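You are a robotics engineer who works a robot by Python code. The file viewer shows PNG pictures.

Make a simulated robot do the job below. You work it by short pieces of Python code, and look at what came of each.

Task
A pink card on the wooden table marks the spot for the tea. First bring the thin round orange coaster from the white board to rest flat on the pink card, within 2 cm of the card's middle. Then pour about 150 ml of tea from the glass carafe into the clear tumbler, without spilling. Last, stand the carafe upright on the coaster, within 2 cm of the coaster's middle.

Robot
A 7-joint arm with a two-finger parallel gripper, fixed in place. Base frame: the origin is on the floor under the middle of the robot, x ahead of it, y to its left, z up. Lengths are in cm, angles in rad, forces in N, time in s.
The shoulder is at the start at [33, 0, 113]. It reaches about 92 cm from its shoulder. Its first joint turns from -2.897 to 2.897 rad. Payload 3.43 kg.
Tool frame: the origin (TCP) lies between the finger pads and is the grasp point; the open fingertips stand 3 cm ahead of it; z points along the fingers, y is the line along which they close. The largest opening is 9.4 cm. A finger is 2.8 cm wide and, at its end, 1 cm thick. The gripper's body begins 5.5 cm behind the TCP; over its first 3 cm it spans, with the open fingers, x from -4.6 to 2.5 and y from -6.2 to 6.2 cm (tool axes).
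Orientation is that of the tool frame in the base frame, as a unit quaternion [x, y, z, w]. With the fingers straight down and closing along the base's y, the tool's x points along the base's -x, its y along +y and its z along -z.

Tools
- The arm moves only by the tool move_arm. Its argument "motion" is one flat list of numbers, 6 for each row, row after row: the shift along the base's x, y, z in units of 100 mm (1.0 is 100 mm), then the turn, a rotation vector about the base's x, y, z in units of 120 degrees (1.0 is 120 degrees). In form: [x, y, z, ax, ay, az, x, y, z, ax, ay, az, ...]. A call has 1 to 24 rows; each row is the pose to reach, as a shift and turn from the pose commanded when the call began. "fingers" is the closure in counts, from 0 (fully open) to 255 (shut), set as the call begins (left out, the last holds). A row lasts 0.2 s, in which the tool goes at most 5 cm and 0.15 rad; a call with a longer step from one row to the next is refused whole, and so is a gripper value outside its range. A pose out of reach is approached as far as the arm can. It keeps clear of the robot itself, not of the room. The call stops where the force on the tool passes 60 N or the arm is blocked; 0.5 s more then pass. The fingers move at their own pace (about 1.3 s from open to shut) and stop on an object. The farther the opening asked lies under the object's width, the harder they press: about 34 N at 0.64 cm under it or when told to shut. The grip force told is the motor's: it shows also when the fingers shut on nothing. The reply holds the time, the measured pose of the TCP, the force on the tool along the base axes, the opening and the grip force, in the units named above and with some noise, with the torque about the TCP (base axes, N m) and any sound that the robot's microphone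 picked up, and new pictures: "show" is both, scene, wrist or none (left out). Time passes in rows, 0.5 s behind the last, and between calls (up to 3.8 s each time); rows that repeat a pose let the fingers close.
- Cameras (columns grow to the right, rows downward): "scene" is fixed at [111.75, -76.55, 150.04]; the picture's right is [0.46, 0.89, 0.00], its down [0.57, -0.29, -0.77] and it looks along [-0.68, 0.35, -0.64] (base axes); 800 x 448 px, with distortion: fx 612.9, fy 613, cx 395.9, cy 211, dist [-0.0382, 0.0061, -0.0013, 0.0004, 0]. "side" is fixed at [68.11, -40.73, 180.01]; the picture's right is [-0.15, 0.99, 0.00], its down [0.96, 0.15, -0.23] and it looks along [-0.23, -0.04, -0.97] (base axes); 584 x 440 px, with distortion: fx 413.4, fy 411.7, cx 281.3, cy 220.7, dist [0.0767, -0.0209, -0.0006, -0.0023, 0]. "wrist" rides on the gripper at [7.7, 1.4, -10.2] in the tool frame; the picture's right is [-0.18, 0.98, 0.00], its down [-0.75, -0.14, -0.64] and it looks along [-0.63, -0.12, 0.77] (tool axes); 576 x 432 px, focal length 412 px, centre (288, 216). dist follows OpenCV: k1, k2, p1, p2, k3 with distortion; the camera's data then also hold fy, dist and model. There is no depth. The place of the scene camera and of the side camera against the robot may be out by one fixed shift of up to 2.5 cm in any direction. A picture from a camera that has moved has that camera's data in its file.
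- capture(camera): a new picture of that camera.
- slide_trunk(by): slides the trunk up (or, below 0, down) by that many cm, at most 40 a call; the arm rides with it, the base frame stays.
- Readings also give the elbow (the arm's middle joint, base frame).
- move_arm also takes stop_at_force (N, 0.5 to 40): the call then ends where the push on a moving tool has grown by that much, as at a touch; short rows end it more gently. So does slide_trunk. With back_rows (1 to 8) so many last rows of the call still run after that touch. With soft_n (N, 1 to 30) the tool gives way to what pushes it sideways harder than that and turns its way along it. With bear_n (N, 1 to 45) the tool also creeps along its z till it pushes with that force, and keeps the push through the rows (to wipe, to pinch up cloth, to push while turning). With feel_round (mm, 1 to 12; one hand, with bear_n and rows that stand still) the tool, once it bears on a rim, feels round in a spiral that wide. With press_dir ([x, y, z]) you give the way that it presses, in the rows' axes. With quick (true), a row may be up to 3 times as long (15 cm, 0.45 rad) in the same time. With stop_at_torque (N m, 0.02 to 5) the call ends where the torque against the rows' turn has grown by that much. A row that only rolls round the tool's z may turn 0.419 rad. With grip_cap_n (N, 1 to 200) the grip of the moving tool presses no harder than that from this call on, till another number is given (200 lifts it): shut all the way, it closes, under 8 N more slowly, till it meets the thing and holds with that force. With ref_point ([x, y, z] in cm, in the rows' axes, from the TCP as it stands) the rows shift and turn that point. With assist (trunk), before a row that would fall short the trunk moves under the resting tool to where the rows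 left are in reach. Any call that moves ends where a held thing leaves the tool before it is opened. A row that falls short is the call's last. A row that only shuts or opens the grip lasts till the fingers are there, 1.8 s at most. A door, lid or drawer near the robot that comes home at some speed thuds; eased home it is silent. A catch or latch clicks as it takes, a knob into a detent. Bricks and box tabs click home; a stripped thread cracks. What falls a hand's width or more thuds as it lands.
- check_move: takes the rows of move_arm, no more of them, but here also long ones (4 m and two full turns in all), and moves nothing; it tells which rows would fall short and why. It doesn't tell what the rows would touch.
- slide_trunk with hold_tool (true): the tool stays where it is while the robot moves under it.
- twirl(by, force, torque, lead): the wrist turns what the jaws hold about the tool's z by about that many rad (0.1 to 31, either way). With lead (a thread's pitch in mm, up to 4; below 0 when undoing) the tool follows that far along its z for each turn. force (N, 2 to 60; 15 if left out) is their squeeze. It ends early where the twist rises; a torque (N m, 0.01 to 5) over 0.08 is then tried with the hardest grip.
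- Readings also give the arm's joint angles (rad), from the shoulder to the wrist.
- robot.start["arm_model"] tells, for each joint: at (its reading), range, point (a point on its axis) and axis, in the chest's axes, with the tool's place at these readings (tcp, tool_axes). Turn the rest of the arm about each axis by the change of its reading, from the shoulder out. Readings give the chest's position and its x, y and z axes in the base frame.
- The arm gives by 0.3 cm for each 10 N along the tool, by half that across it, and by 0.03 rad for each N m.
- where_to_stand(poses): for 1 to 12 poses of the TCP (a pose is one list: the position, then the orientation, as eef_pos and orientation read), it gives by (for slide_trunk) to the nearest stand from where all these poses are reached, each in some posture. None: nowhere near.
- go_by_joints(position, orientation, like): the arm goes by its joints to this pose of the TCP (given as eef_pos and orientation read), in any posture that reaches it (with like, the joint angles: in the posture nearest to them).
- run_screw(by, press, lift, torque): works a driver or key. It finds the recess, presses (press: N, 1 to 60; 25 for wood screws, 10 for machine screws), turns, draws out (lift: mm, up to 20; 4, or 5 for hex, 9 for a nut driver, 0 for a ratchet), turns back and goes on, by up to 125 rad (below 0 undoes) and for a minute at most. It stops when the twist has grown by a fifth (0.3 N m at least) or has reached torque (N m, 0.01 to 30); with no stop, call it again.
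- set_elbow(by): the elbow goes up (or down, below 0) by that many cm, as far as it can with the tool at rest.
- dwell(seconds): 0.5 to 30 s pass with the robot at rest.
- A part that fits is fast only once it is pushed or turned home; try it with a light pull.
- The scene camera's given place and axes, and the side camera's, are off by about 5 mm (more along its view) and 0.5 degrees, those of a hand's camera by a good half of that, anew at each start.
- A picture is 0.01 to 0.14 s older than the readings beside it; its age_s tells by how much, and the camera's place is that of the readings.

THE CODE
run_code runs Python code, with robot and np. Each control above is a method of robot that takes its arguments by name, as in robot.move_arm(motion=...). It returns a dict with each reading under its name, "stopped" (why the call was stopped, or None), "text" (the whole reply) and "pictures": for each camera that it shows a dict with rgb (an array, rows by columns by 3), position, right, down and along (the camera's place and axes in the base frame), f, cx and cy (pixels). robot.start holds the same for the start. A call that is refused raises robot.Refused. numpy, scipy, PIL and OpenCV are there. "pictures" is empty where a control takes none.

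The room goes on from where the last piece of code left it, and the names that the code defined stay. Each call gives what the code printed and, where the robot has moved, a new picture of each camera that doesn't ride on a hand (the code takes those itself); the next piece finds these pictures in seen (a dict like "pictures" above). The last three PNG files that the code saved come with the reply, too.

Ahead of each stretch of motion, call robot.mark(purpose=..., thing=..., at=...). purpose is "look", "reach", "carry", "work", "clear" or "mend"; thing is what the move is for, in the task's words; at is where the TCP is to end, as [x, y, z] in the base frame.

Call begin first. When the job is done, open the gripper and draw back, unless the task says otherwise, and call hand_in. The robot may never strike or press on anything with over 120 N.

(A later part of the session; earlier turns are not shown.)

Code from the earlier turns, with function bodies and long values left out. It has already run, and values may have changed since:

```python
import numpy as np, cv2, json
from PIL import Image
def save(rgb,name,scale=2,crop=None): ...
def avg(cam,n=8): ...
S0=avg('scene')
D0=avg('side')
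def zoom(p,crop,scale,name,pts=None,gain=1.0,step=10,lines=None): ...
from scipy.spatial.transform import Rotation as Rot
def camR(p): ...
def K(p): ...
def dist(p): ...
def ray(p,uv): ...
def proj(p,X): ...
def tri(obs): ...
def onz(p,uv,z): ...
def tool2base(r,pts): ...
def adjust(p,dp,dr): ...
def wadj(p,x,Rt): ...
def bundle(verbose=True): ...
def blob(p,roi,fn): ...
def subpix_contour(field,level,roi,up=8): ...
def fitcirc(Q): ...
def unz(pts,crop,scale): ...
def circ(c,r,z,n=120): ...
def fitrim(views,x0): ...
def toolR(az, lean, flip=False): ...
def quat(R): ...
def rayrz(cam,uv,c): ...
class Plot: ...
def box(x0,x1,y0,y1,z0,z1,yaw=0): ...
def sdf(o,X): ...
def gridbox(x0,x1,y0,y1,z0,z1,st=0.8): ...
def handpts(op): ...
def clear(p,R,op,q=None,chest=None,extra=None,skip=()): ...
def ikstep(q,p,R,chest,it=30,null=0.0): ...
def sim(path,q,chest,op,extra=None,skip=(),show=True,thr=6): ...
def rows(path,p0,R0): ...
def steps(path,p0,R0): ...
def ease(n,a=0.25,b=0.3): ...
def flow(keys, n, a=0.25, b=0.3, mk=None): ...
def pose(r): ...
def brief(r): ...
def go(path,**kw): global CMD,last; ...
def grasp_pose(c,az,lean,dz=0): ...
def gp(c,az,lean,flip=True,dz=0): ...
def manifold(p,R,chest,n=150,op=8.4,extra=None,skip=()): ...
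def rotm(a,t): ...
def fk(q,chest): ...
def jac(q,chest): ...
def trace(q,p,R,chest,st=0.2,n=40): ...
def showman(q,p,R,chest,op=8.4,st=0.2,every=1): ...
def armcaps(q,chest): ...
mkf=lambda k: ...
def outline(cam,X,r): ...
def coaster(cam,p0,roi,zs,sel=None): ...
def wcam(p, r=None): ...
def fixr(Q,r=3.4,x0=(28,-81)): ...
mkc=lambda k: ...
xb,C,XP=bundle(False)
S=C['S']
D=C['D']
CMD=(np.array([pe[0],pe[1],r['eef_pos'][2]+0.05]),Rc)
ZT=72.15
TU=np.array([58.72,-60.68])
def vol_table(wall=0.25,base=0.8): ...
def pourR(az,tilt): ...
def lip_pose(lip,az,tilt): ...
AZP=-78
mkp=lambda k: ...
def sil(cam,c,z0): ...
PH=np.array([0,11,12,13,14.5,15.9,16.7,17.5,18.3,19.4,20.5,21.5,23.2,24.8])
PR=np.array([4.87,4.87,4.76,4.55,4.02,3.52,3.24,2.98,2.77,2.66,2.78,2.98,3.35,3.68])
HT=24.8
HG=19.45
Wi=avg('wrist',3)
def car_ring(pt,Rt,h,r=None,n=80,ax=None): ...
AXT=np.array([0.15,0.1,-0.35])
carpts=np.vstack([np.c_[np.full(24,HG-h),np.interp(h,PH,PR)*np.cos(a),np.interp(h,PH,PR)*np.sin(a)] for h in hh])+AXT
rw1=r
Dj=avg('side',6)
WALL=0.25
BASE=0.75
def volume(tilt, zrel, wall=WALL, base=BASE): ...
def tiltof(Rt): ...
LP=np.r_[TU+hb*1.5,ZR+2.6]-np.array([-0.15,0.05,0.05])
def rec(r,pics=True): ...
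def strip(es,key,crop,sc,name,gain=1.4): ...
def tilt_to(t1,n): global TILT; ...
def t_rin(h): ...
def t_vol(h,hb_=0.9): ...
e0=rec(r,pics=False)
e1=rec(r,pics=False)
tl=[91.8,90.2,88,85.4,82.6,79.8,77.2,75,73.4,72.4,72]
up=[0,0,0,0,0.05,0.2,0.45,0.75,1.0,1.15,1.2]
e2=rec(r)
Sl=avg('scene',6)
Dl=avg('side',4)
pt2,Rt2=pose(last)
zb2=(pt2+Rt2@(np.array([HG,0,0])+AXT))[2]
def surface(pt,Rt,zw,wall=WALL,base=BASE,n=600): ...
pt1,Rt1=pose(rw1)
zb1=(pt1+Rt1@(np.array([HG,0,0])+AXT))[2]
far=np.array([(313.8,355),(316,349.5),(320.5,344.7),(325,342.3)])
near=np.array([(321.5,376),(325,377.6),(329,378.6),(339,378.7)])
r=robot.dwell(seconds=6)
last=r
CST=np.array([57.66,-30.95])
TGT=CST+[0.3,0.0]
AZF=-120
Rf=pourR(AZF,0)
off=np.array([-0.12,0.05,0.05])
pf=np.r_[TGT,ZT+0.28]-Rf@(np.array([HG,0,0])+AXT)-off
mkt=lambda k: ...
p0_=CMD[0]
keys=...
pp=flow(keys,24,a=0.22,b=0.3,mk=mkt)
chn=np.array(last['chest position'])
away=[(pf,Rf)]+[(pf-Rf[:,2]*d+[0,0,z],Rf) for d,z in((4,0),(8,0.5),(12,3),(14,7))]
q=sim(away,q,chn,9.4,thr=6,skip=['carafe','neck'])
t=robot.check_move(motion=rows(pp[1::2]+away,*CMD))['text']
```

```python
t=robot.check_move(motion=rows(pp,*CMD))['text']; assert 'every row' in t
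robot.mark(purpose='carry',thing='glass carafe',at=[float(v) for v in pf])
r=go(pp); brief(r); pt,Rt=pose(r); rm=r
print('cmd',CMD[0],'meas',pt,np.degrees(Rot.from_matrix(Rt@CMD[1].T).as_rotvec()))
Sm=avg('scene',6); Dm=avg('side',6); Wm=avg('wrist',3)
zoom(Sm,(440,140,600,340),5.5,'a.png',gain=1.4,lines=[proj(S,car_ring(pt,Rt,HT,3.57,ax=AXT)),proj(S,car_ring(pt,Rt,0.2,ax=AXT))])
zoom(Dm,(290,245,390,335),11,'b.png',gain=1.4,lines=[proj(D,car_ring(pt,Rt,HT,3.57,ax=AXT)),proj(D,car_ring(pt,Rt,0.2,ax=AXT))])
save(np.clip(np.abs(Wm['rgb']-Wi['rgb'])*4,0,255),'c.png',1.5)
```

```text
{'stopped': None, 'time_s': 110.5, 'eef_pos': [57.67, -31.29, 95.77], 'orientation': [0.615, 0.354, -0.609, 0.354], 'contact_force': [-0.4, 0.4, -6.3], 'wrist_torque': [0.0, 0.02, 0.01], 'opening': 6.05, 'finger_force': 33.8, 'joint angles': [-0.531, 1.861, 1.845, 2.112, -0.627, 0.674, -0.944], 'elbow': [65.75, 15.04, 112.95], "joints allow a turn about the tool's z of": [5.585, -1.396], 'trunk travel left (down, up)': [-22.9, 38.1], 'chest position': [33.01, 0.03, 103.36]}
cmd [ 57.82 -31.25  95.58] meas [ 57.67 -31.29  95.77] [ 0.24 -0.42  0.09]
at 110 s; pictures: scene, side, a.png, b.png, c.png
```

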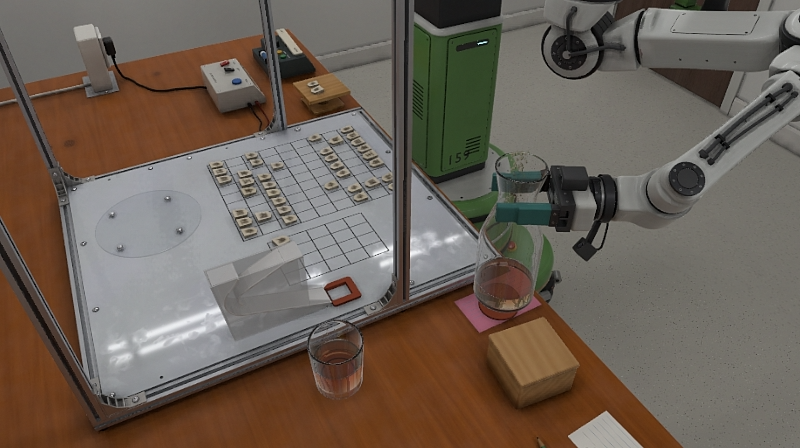

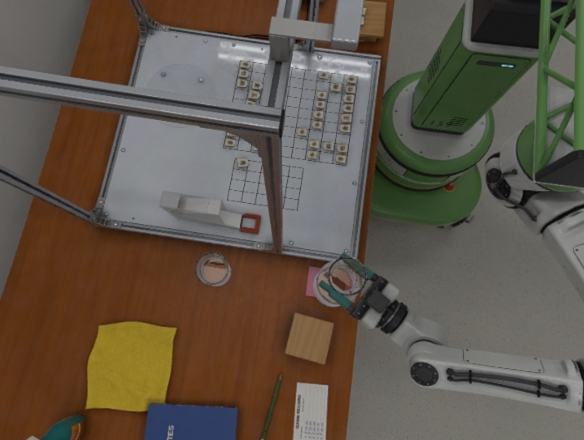

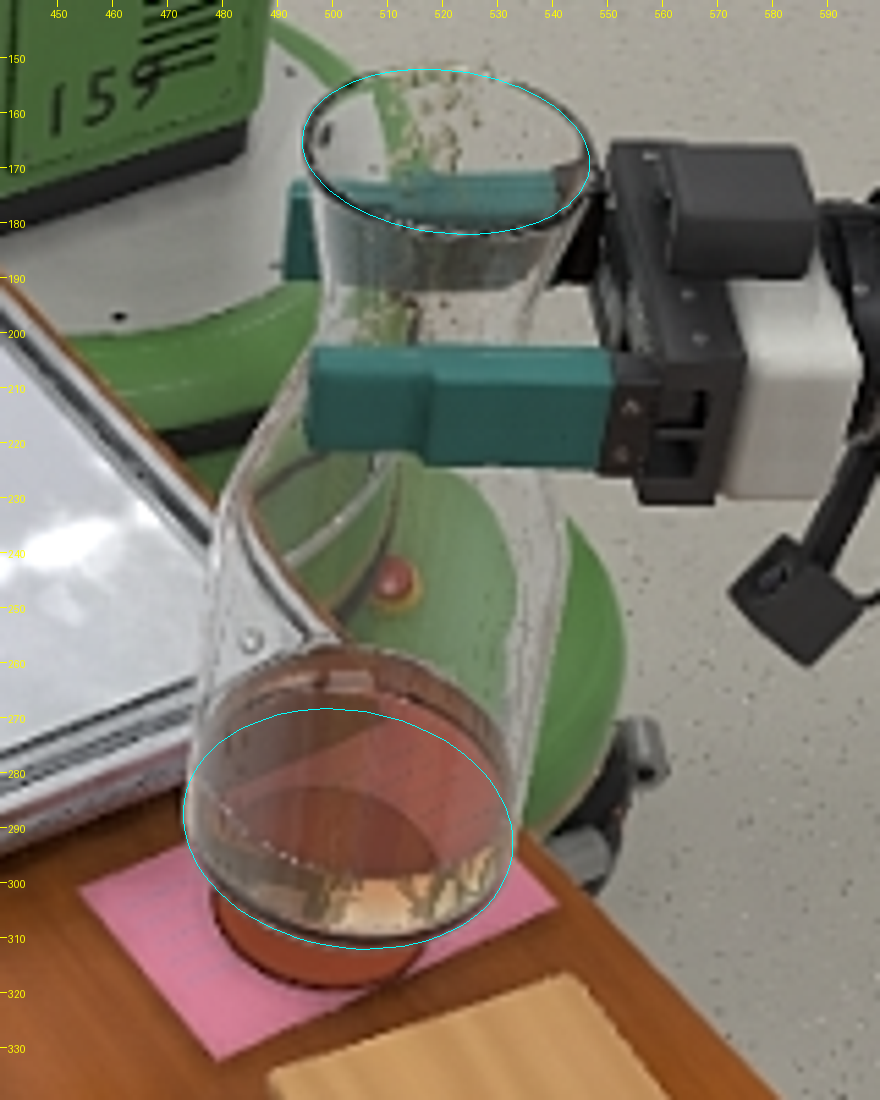

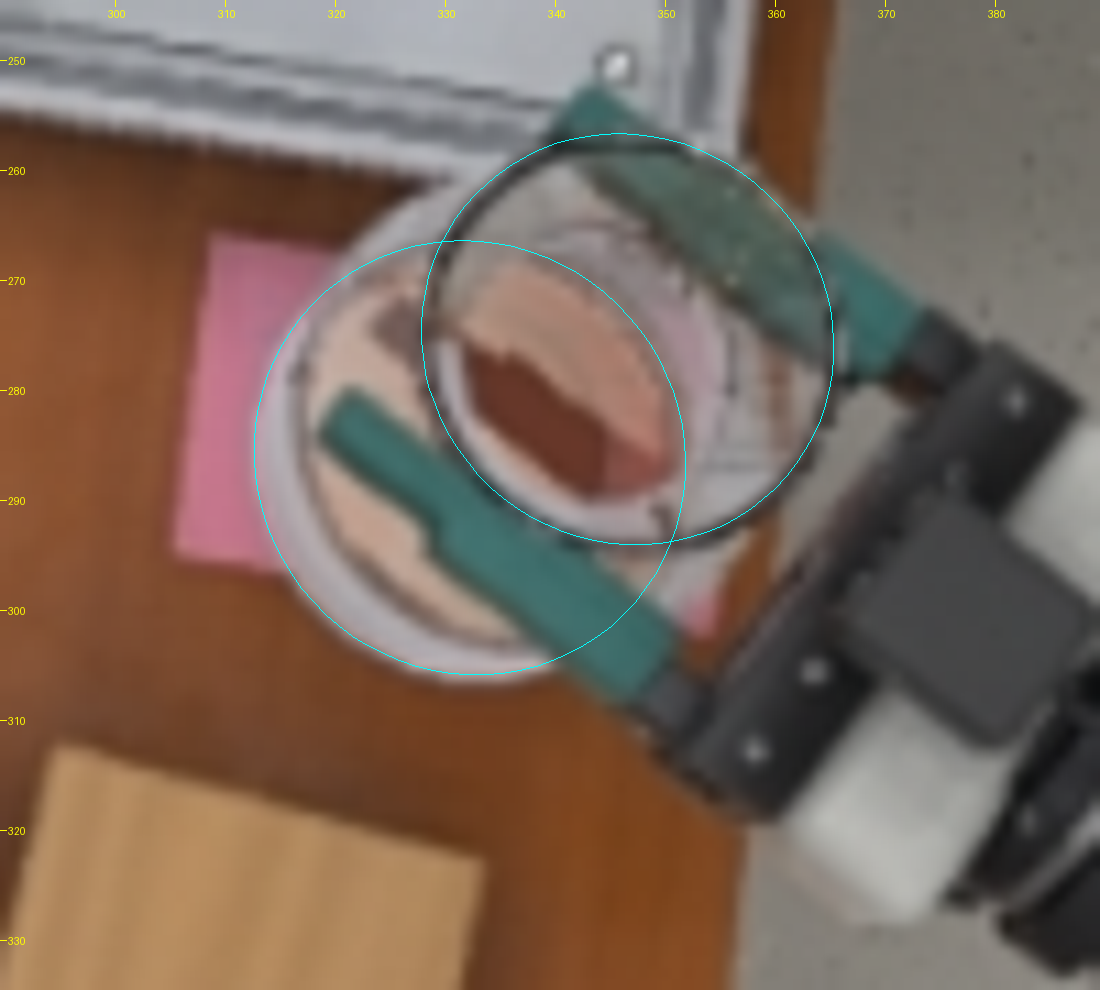

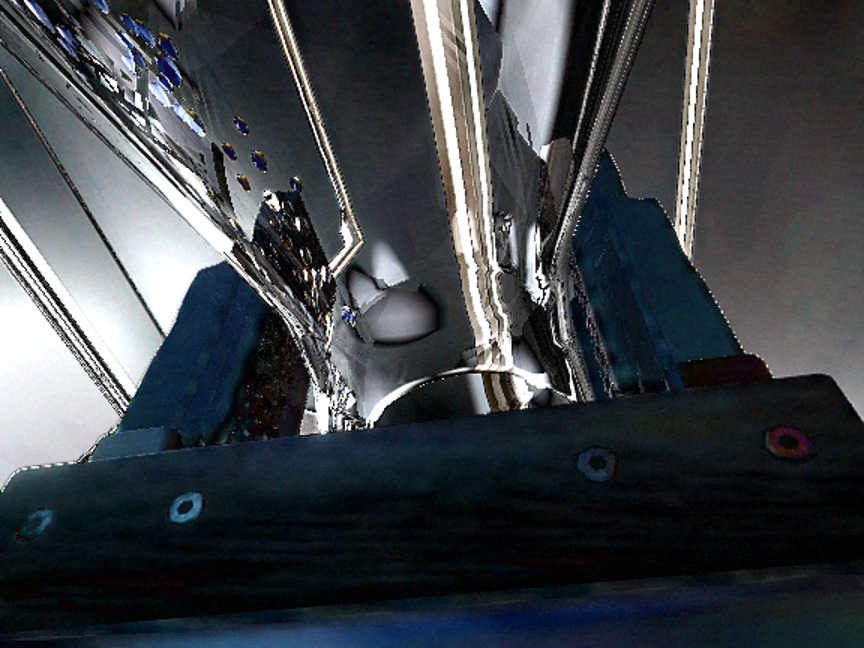

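```python
bc=pt+Rt@(np.array([HG,0,0])+AXT); print('base centre',bc)
d=np.r_[TGT-[0.05,0]-(bc[:2]+[0.1,0]),0]; gap=bc[2]-(ZT+0.28); print(d,gap)
p0_=CMD[0].copy(); pe=p0_+d
zs=[0.2,0.6,1.1,1.6,2.1,2.55]+list(gap+np.array([-0.85,-0.6,-0.42,-0.29,-0.19,-0.1,-0.02,0.06,0.14,0.22,0.3,0.38,0.46,0.54]))
path=[(p0_+d*min(1,(i+1)/5)-[0,0,z],Rf) for i,z in enumerate(zs)]
r=go(path,stop_at_force=4); brief(r)
pt,Rt=pose(r); print('base centre',pt+Rt@(np.array([HG,0,0])+AXT))
CMD=(np.array([pe[0],pe[1],r['eef_pos'][2]-0.03]),Rf)
r=robot.dwell(seconds=0.8); last=r; print(r['mean force'],r['wrist_torque'])
Sn=avg('scene',4); zoom(Sn,(440,160,600,340),5.5,'a.png',gain=1.4)
```

```text
base centre [ 58.08 -30.95  76.17]
[-0.27  0.    0.  ] 3.7437017698636907
{'stopped': "stopped in row 13: the force on the tool changed by as much as was asked; the commanded pose now lies on the row's line, as far along as the tool got", 'time_s': 113.5, 'eef_pos': [57.35, -31.24, 92.21], 'orientation': [0.613, 0.354, -0.611, 0.354], 'contact_force': [-0.7, -0.6, -3.6], 'wrist_torque': [-0.03, -0.05, -0.01], 'opening': 6.05, 'finger_force': 34.0, 'joint angles': [-0.508, 1.789, 1.913, 2.098, -0.59, 0.667, -0.887], 'elbow': [66.48, 14.73, 110.13], "joints allow a turn about the tool's z of": [5.585, -2.269], 'trunk travel left (down, up)': [-22.8, 38.2], 'chest position': [33.01, 0.03, 103.34], 'stopped in row 13': "the force on the tool changed by as much as was asked; the commanded pose now lies on the row's line, as far along as the tool got"}
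base centre [ 57.66 -30.96  72.61]
[0.8, -0.11, -3.46] [-0.04, -0.04, 0.01]
at 114 s; pictures: scene, side, a.png
```

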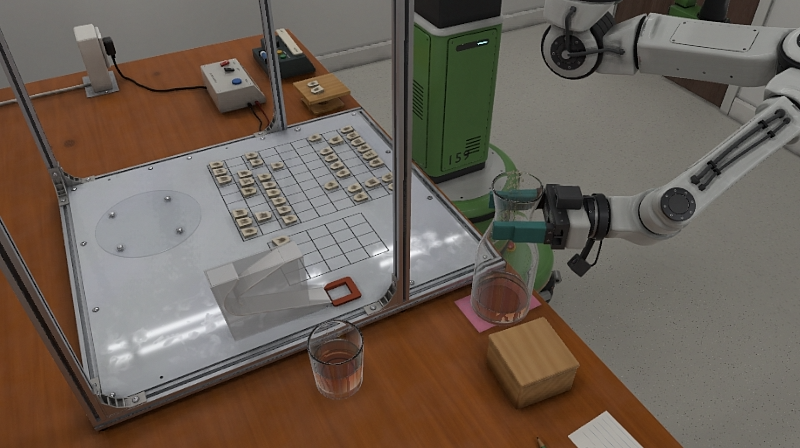

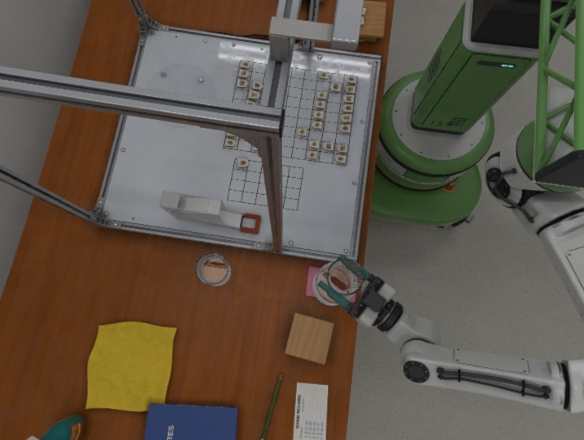

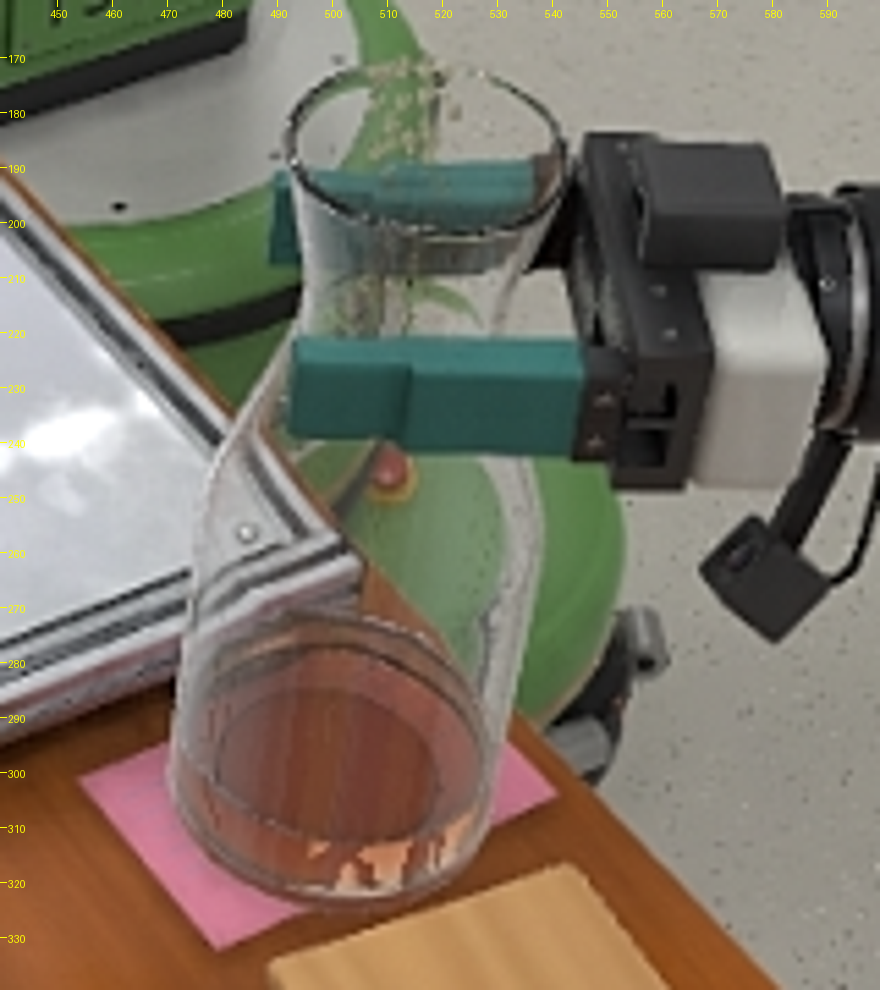

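```python
pr=CMD[0]-[0,0,0.06]
pend=pr-Rf[:,2]*15+[0,0,5]
robot.mark(purpose='clear',thing='glass carafe',at=[float(v) for v in pend])
r=go([(pr,Rf)]*5,fingers=0); print(r['opening'],r['finger_force'],r['contact_force'],r['stopped'])
assert r['opening']>8.3
us=ease(11,0.4,0.4)
path=[(pr-Rf[:,2]*15*u+[0,0,5*max(0,(u-0.45)/0.55)**2],Rf) for u in us]
t=robot.check_move(motion=rows(path,*CMD))['text']; assert 'every row' in t,t
r=go(path); brief(r)
So=avg('scene',8); Do=avg('side',8); Wo=avg('wrist',3)
zoom(So,(280,150,600,420),4.5,'a.png',gain=1.4,step=20)
zoom(Do,(180,240,390,380),6.5,'b.png',gain=1.4)
d=np.abs(So['rgb']-S0['rgb']).max(2); d2=np.abs(Do['rgb']-D0['rgb']).max(2)
im=np.zeros((448,1384)); im[:,:800]=d; im[:440,800:]=d2; Image.fromarray(np.clip(im*5,0,255).astype(np.uint8)).save('c.png')
```

```text
9.36 0.0 [0.2, 0.5, 0.2] None
{'stopped': None, 'time_s': 119.7, 'eef_pos': [64.71, -18.19, 97.23], 'orientation': [0.614, 0.353, -0.611, 0.353], 'contact_force': [-0.8, -0.2, 0.3], 'wrist_torque': [-0.02, -0.01, -0.01], 'opening': 9.36, 'finger_force': 0.0, 'joint angles': [-0.967, 1.442, 1.475, 2.119, 0.171, 0.962, -1.752], 'elbow': [57.08, 28.3, 99.25], "joints allow a turn about the tool's z of": [5.76, 0.0], 'trunk travel left (down, up)': [-22.8, 38.2], 'chest position': [33.05, -0.03, 103.43]}
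at 120 s; pictures: scene, side, a.png, b.png, c.png
```

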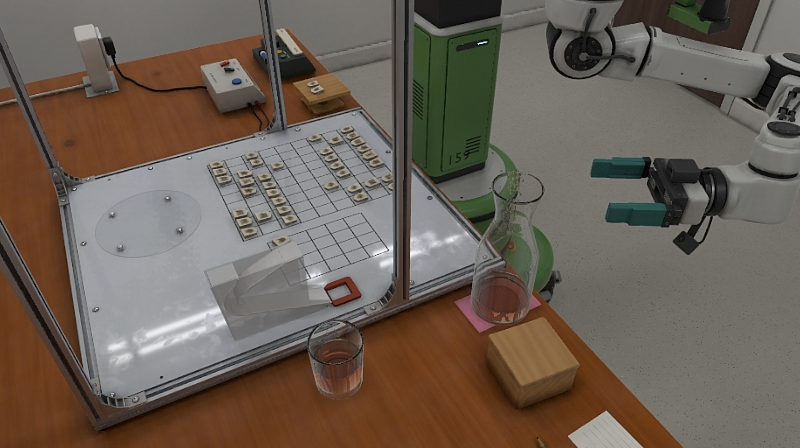

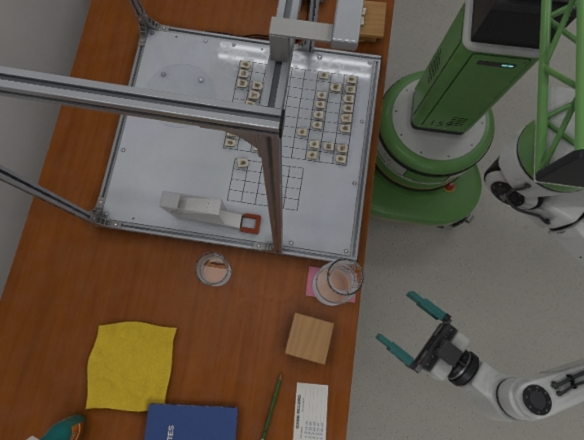

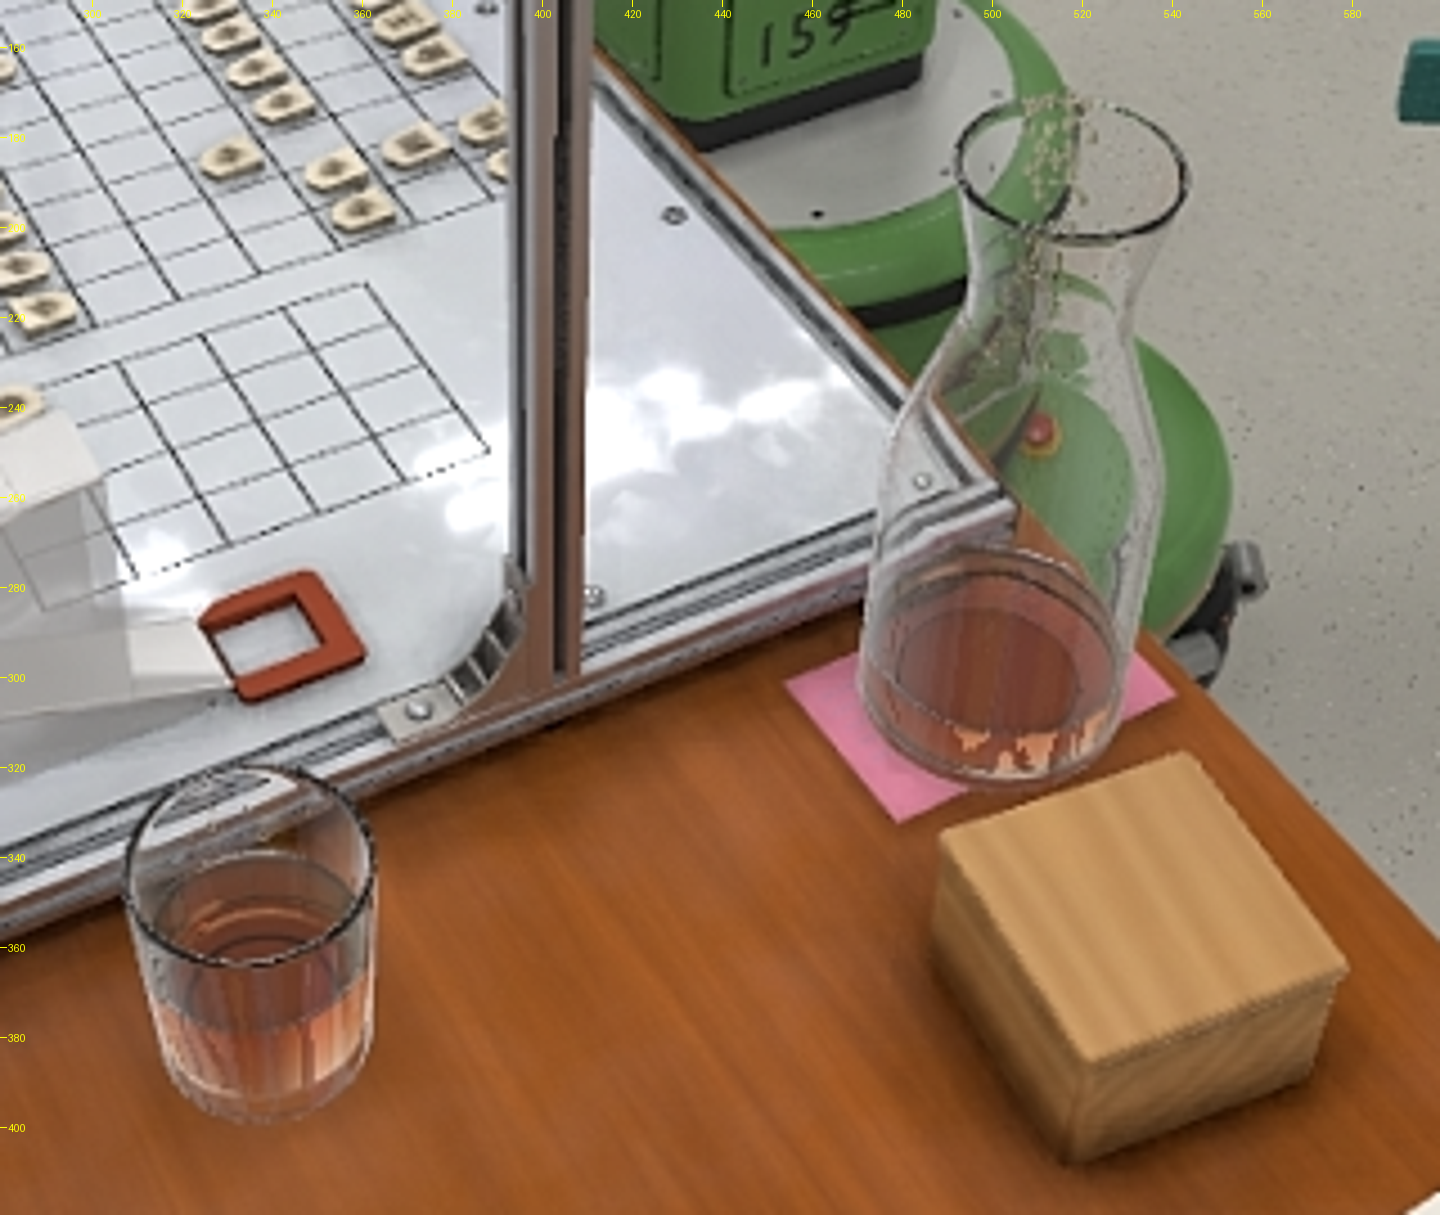

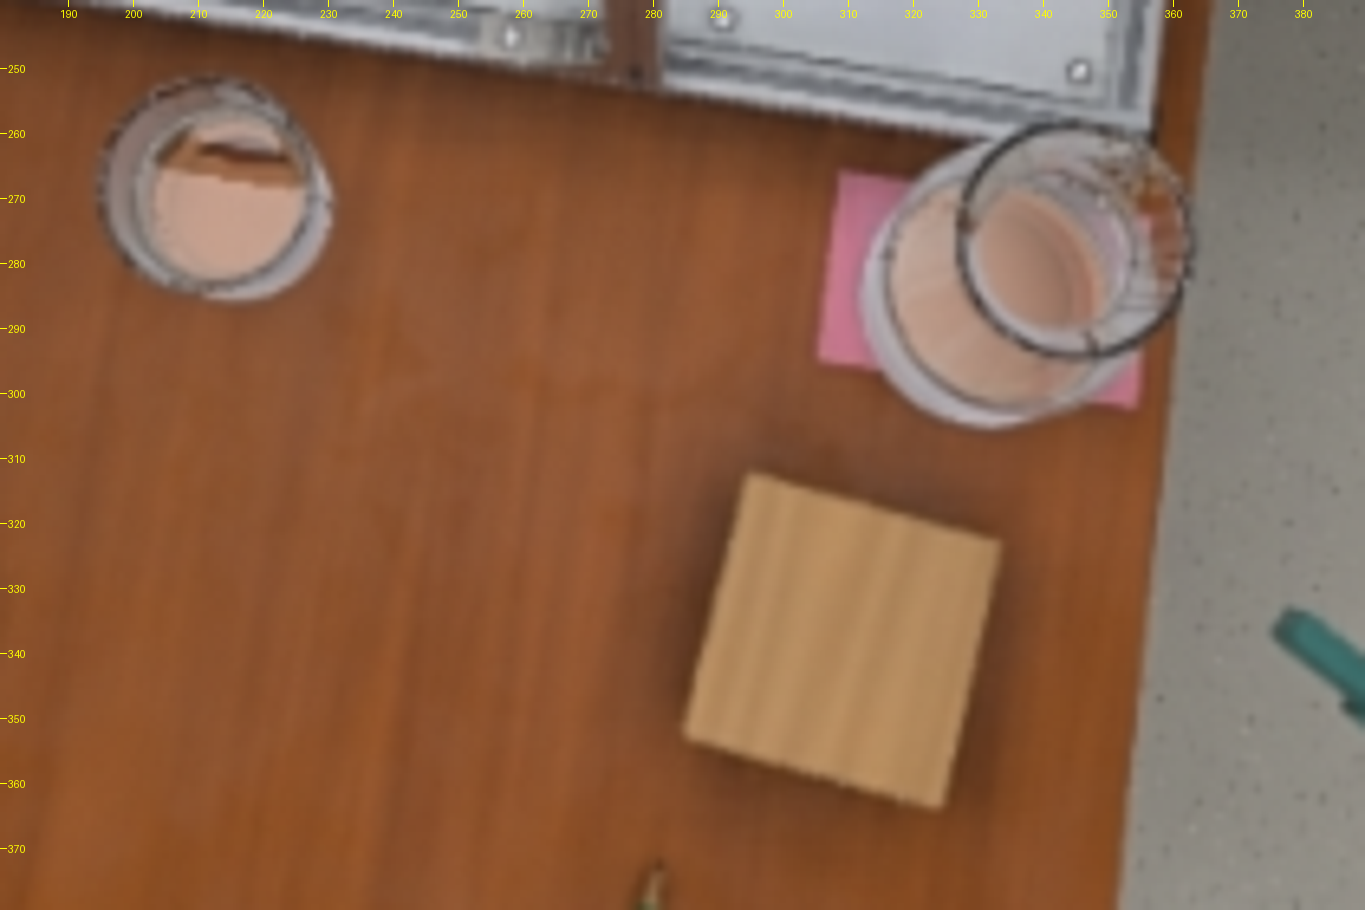

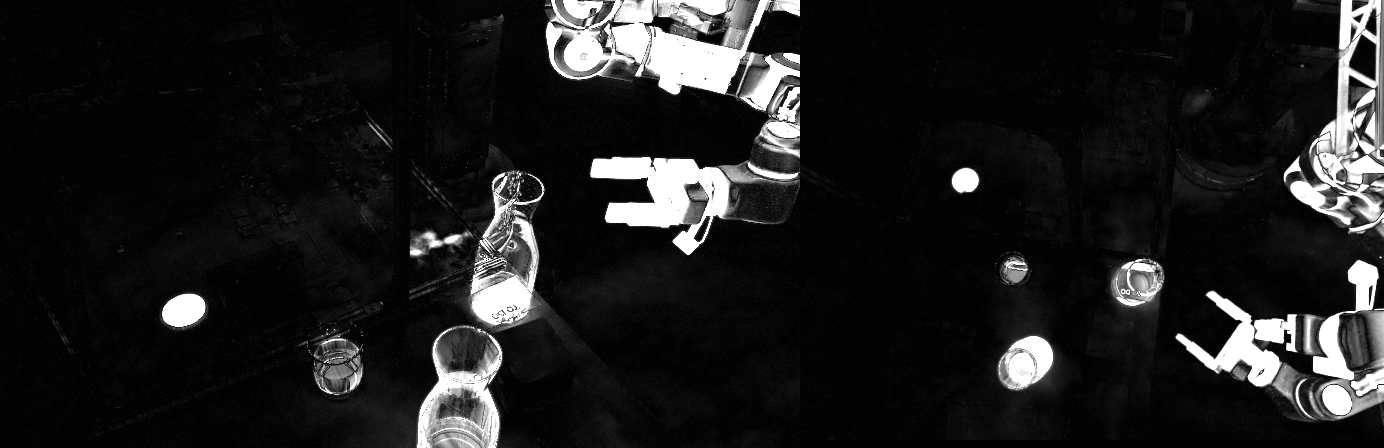

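```python
rS=unz([(958,168),(985,118),(1130,115),(1170,145),(1186,178),(1160,218),(1095,237),(1020,226),(975,200)],(280,150),4.5)
rD=unz([(961,238),(990,157),(1072,121),(1160,157),(1192,238),(1160,320),(1078,355),(995,320)],(180,240),6.5)
x,sd=fitrim([(S,rS),(D,rD)],[57.7,-31,97,3.6]); print('carafe rim',x,sd)
bD=unz([(862,290),(880,360),(930,412),(990,429),(1040,420)],(180,240),6.5)
print('carafe base',fixr(np.array([onz(D,uv,ZT+0.5) for uv in bD]),4.87,(57.7,-31)))
cc=(XP['card1']+XP['card3'])[:2]/2
print('coaster-card %.2f'%np.linalg.norm(CST-cc),'carafe-coaster %.2f'%np.linalg.norm(x[:2]-CST))
zoom(So,(295,310,380,410),10,'a.png',gain=1.5,step=5,lines=[proj(S,circ(TU,t_rin(5.05),ZT+5.05))])
zoom(So,(450,255,550,340),10,'b.png',gain=1.6,step=5,lines=[proj(S,circ(CST,3.39,ZT+0.2))])
print(t_vol(5.05,0.95))
```

```text
carafe rim [ 57.62 -30.83  97.24   3.58] 0.0392954887643813
carafe base [ 57.85 -30.78]
coaster-card 0.56 carafe-coaster 0.13
147.42113889622792
at 120 s; pictures: a.png, b.png
```

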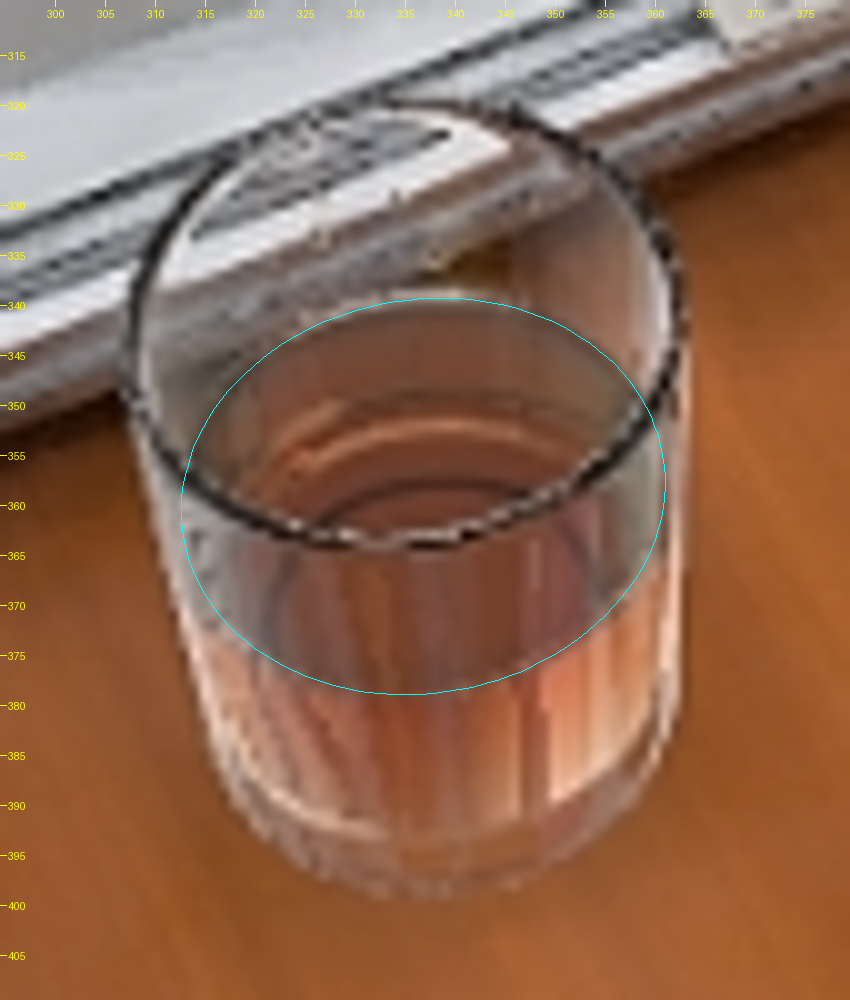

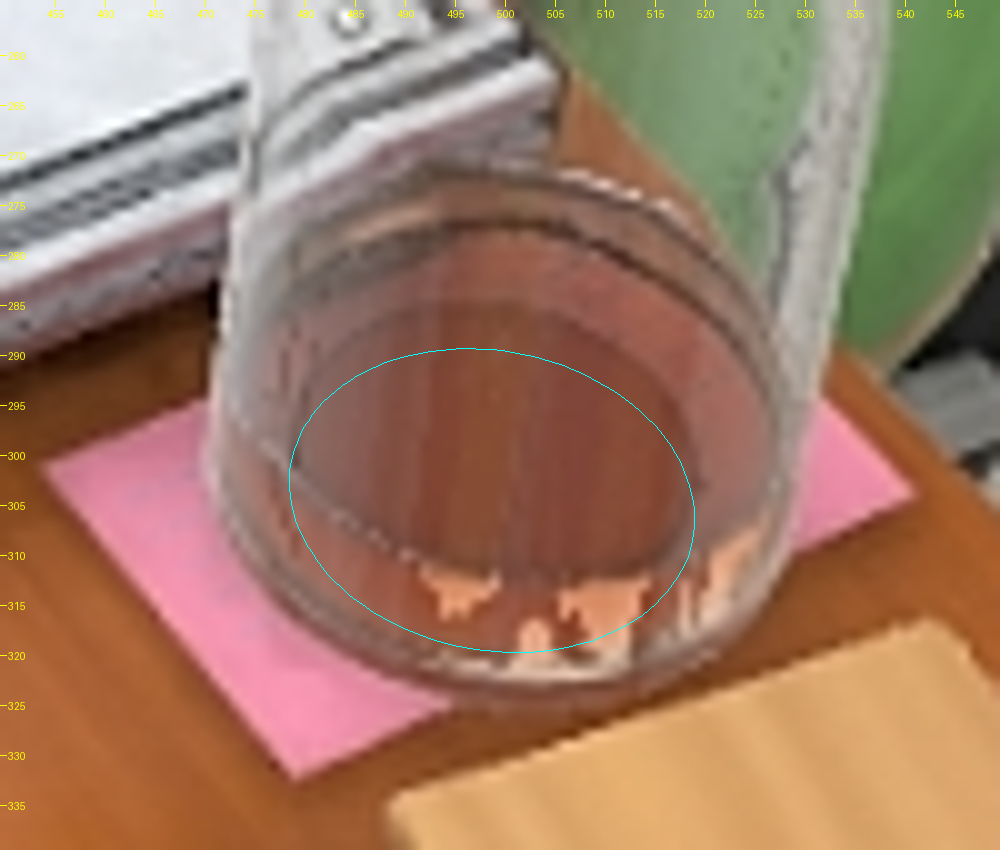

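Request:
hand_in()

```text
Handed in.
```

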